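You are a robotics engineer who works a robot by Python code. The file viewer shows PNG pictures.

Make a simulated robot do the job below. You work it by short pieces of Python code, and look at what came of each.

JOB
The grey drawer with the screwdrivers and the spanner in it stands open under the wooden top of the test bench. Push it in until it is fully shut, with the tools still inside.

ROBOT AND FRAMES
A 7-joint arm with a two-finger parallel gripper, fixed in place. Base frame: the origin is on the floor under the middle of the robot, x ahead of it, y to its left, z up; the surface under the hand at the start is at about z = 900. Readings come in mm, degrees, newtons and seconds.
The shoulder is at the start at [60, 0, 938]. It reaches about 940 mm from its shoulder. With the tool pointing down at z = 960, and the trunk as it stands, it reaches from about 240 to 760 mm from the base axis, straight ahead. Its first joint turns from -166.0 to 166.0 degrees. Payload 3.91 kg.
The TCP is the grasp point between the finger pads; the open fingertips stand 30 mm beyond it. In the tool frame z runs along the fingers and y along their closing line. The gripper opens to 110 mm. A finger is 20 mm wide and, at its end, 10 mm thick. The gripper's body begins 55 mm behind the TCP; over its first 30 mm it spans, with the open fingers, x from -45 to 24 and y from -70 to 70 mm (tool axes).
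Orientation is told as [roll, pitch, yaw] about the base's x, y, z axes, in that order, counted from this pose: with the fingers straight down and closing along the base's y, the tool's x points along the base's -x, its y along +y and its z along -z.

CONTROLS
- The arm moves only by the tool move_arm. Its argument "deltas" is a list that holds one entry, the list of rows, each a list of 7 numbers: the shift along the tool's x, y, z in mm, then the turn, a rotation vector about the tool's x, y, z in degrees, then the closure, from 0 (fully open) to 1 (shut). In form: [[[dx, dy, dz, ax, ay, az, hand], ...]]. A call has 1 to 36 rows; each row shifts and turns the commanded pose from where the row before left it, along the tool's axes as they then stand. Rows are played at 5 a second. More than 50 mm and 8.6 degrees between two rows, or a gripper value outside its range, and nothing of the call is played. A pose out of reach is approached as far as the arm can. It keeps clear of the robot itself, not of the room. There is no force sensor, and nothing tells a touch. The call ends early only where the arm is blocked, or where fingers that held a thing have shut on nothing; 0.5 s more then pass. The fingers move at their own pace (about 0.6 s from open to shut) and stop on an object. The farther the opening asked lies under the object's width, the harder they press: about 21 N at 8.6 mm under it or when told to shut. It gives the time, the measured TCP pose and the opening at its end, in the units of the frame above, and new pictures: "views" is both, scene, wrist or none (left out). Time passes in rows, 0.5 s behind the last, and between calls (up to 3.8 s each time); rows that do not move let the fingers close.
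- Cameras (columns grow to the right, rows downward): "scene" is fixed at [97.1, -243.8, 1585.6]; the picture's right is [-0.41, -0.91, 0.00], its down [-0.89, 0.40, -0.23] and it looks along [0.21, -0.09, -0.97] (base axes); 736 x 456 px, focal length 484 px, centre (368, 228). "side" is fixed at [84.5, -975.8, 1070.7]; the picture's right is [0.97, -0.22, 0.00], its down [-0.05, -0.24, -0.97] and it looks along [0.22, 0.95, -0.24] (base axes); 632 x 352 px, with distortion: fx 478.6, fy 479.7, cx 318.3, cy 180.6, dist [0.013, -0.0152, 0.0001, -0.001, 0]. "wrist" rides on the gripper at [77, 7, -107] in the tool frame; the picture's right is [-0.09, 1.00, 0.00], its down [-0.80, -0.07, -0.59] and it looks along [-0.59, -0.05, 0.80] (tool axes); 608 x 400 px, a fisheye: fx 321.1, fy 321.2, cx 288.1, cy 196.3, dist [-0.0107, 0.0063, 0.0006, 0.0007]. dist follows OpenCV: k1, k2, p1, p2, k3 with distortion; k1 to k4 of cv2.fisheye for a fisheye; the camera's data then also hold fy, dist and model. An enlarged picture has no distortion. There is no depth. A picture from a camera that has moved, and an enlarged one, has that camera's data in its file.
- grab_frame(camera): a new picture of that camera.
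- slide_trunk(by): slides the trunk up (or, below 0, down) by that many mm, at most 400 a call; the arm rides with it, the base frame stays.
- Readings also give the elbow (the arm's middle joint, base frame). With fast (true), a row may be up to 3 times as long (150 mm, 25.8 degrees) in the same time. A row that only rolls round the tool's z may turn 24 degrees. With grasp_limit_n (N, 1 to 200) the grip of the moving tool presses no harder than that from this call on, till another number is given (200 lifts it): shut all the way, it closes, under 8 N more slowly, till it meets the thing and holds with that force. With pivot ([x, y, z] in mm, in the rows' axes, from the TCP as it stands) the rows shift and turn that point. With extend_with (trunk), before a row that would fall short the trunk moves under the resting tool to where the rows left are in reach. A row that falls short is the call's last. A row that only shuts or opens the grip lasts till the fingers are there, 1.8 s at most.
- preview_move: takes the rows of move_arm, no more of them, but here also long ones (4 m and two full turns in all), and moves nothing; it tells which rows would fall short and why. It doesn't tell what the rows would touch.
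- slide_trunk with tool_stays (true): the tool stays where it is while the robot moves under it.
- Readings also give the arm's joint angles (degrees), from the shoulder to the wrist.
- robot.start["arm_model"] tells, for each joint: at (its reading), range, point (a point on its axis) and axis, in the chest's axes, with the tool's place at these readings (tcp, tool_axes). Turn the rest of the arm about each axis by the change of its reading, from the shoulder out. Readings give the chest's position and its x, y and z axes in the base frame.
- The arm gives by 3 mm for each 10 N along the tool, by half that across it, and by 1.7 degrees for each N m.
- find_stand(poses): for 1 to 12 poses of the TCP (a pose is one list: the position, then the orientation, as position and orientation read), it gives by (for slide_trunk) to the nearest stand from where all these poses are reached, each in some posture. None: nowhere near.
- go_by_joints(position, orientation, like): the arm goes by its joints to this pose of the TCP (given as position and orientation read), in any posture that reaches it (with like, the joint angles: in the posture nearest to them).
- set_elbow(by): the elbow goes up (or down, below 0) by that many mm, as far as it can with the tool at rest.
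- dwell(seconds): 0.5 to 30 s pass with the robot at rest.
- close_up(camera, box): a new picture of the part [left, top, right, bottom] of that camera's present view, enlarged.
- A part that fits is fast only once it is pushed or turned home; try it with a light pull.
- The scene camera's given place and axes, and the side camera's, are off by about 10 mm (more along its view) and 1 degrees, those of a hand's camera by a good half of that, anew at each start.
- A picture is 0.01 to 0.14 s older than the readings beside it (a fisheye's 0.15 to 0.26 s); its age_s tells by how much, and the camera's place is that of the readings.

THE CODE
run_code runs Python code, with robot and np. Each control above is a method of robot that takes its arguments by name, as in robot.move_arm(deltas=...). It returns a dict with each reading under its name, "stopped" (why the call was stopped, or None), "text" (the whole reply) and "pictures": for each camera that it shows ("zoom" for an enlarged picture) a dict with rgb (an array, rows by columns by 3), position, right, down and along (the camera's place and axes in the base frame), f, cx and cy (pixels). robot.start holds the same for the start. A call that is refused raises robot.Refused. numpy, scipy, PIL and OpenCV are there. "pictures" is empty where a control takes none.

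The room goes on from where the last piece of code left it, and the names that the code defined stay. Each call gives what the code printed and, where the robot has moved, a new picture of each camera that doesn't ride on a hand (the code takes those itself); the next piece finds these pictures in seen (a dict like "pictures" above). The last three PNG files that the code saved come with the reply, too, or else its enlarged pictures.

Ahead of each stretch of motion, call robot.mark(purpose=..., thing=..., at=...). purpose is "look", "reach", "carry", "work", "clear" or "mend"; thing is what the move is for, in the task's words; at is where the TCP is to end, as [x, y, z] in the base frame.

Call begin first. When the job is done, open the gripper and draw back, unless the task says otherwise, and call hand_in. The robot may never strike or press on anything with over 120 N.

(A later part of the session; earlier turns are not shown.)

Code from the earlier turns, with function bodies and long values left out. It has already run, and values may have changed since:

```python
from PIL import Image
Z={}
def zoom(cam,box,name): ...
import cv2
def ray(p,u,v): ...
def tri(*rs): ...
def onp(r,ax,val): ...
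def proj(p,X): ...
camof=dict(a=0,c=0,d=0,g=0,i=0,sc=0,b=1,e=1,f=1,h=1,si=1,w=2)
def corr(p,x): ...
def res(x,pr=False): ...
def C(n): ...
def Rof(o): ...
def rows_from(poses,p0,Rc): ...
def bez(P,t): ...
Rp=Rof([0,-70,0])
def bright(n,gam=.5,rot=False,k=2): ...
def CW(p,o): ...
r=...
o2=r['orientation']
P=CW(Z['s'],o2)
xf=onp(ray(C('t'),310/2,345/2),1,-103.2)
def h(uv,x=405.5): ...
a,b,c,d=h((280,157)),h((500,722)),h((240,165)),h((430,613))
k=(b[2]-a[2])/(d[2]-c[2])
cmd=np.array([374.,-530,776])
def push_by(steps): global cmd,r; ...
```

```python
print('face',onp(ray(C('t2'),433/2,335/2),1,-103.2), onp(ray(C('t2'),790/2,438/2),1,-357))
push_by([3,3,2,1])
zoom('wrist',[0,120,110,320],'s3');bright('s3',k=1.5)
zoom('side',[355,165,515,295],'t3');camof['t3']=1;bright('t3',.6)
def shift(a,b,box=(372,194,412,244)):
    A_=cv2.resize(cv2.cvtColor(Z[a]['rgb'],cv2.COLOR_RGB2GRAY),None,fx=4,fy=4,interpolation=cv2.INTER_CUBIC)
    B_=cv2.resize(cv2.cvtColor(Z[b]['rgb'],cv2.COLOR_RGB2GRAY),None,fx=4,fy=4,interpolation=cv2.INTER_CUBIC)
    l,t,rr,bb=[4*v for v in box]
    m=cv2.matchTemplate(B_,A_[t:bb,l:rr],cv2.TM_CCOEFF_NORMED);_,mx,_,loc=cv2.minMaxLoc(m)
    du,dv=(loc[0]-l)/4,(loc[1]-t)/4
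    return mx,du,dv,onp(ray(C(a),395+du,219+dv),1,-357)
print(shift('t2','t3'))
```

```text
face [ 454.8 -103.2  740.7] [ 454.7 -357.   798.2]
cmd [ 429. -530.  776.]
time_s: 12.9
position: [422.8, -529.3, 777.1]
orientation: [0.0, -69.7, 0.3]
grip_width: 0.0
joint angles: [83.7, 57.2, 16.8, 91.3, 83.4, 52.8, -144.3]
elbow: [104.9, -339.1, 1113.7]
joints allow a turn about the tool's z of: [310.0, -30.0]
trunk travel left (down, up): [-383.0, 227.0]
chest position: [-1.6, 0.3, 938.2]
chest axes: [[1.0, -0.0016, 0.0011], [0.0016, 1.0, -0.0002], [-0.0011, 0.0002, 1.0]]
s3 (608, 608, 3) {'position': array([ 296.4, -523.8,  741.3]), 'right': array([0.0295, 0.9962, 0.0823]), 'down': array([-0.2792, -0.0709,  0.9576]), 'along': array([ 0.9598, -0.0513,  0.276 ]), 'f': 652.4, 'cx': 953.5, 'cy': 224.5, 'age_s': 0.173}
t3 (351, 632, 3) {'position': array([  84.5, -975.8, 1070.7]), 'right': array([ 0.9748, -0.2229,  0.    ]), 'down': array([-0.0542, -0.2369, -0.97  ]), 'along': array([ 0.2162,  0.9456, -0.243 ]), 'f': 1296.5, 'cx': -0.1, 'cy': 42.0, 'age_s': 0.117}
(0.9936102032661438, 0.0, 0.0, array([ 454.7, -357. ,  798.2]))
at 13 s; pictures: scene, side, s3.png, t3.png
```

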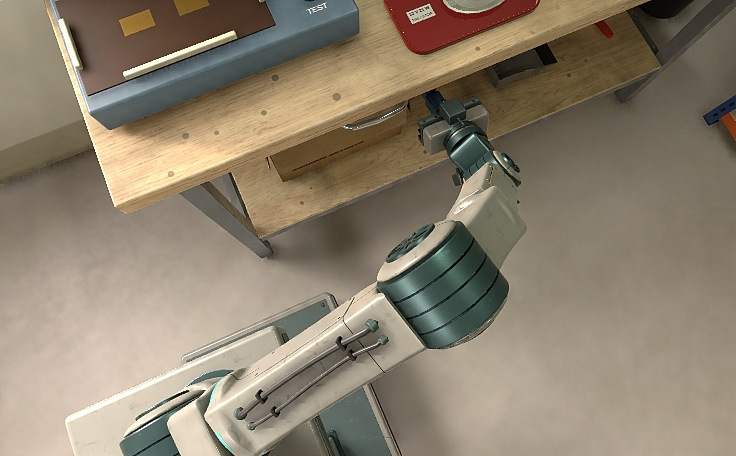

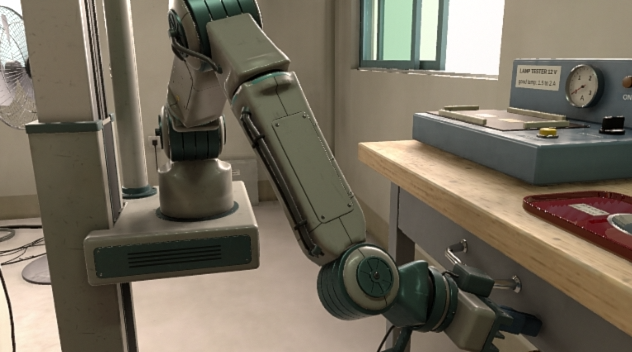

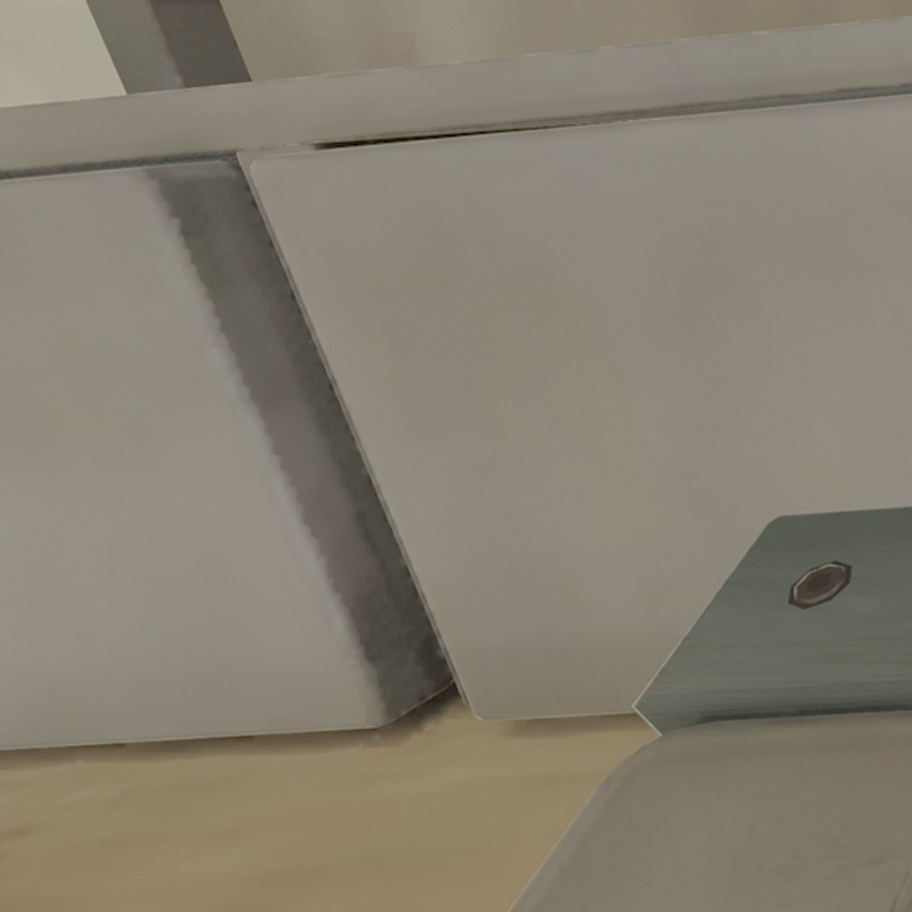

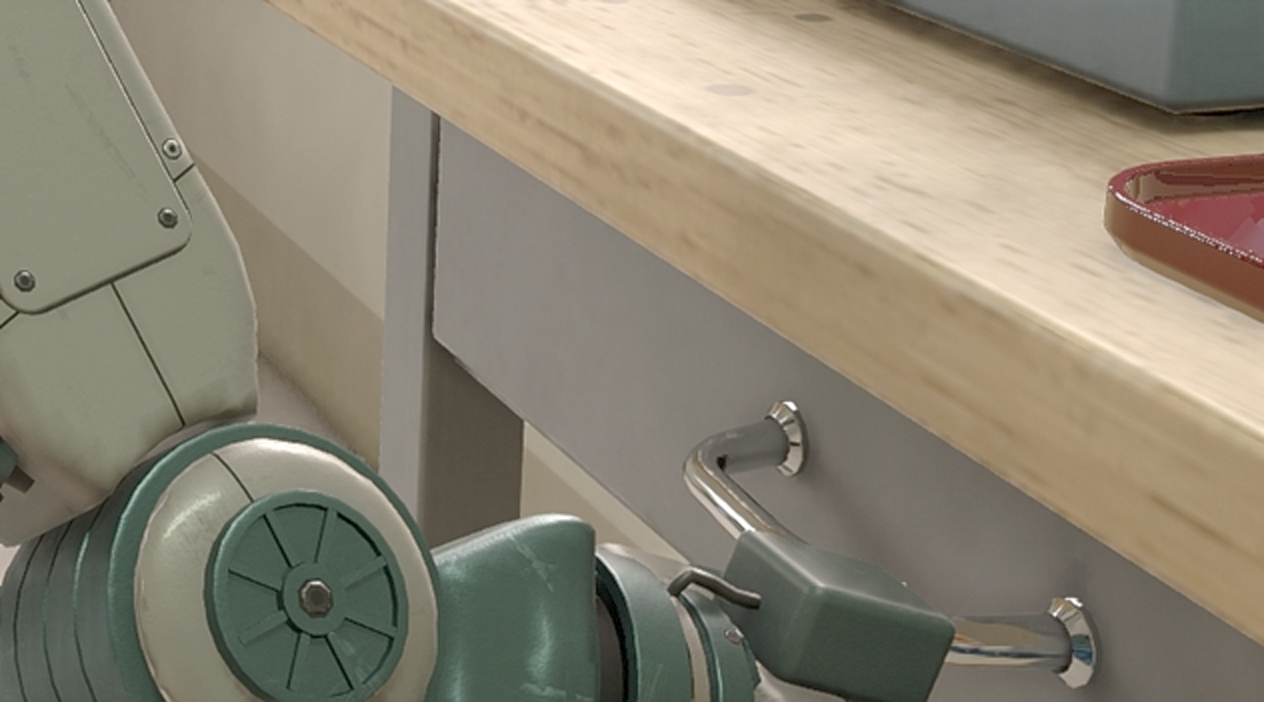

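```python
xs=[423,410,388,360,332,310,296,290];zs=[776,777,780,786,793,799,803,805];hs=[1,1,1,1,.65,.3,0,0]
robot.mark(purpose='clear',thing='grey drawer',at=[290,-530,805])
r=robot.move_arm(deltas=[rows_from([([x,-530,z],Rp,h_) for x,z,h_ in zip(xs,zs,hs)],cmd,Rp)],views='wrist');print(r['text'])
Image.fromarray(r['pictures']['wrist']['rgb'][::-1,::-1]).resize((1216,800),Image.LANCZOS).save('w.png')
zoom('side',[355,165,515,295],'t4');camof['t4']=1;bright('t4',.6)
print(shift('t2','t4'))
```

```text
time_s: 14.9
position: [289.9, -531.9, 807.0]
orientation: [-0.3, -69.8, 0.7]
grip_width: 109.8
joint angles: [94.8, 50.7, 12.2, 97.9, 75.6, 63.8, -144.5]
elbow: [40.5, -317.0, 1151.3]
joints allow a turn about the tool's z of: [310.0, -30.0]
trunk travel left (down, up): [-383.0, 227.0]
chest position: [0.3, 0.2, 938.9]
chest axes: [[1.0, -0.0002, 0.0], [0.0002, 1.0, 0.0001], [0.0, -0.0001, 1.0]]
t4 (351, 632, 3) {'position': array([  84.5, -975.8, 1070.7]), 'right': array([ 0.9748, -0.2229,  0.    ]), 'down': array([-0.0542, -0.2369, -0.97  ]), 'along': array([ 0.2162,  0.9456, -0.243 ]), 'f': 1296.5, 'cx': -0.1, 'cy': 42.0, 'age_s': 0.12}
(0.9651490449905396, 0.0, 0.0, array([ 454.7, -357. ,  798.2]))
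at 15 s; pictures: scene, side, w.png, t4.png
```

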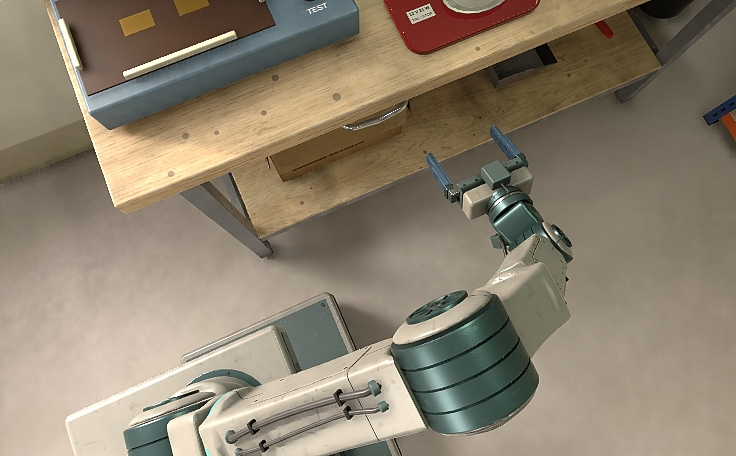

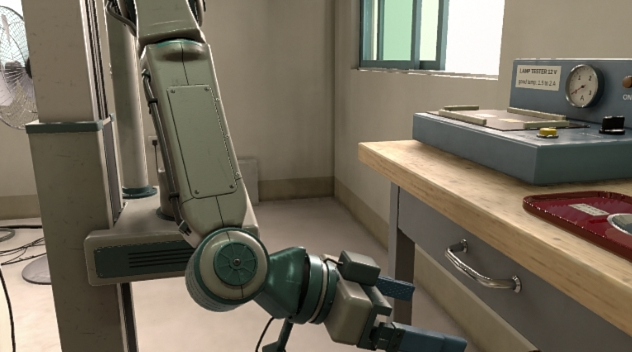

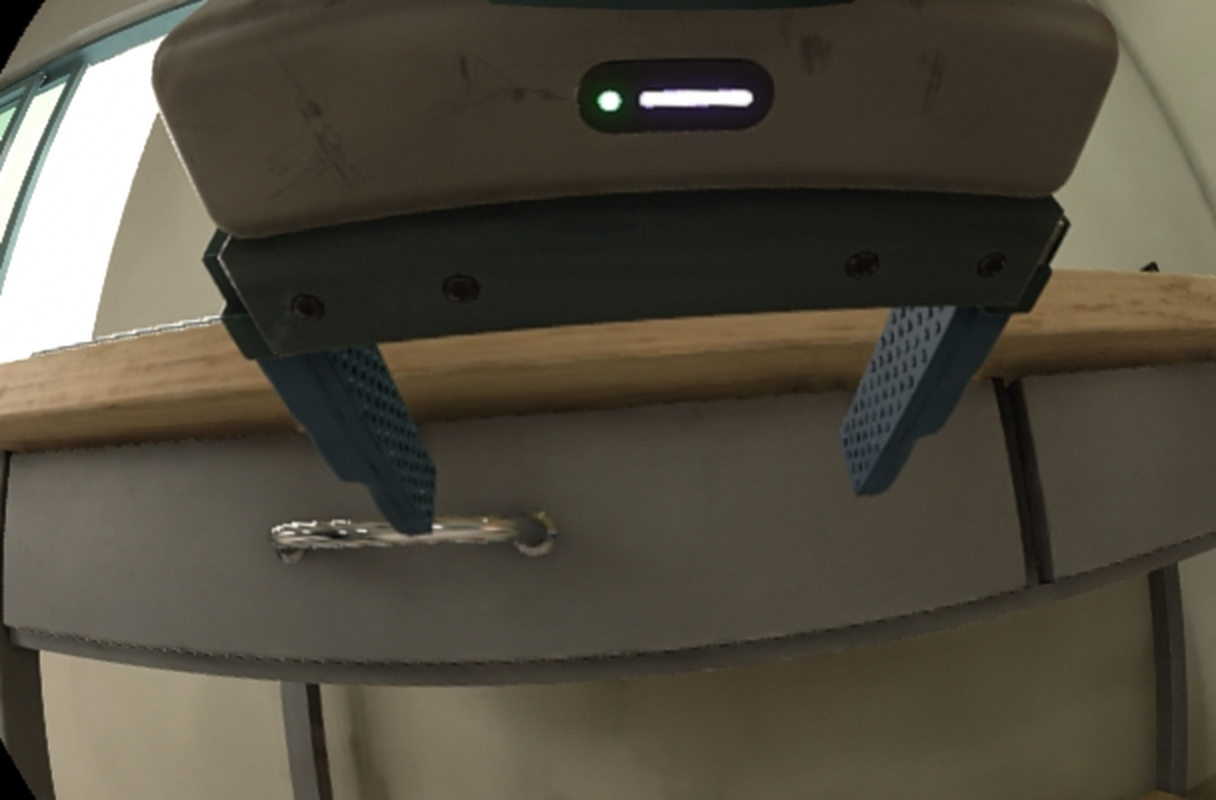

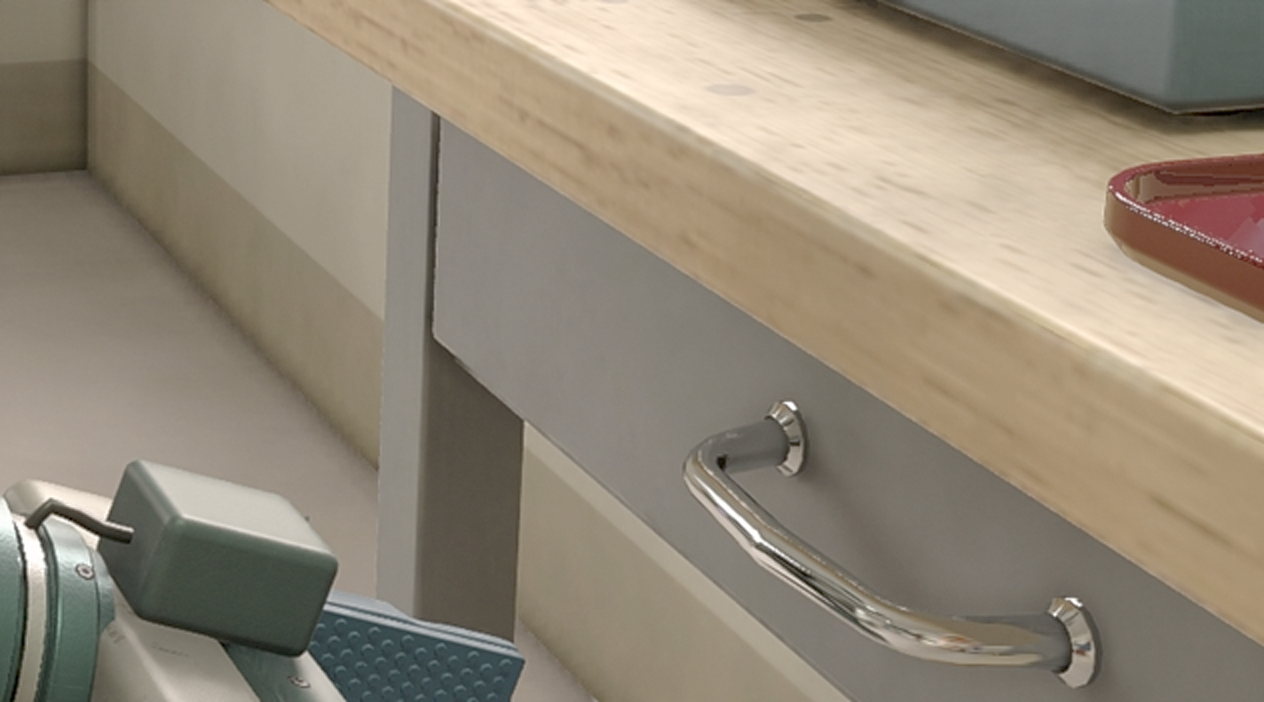

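Request:
hand_in()

```text
Handed in.
```

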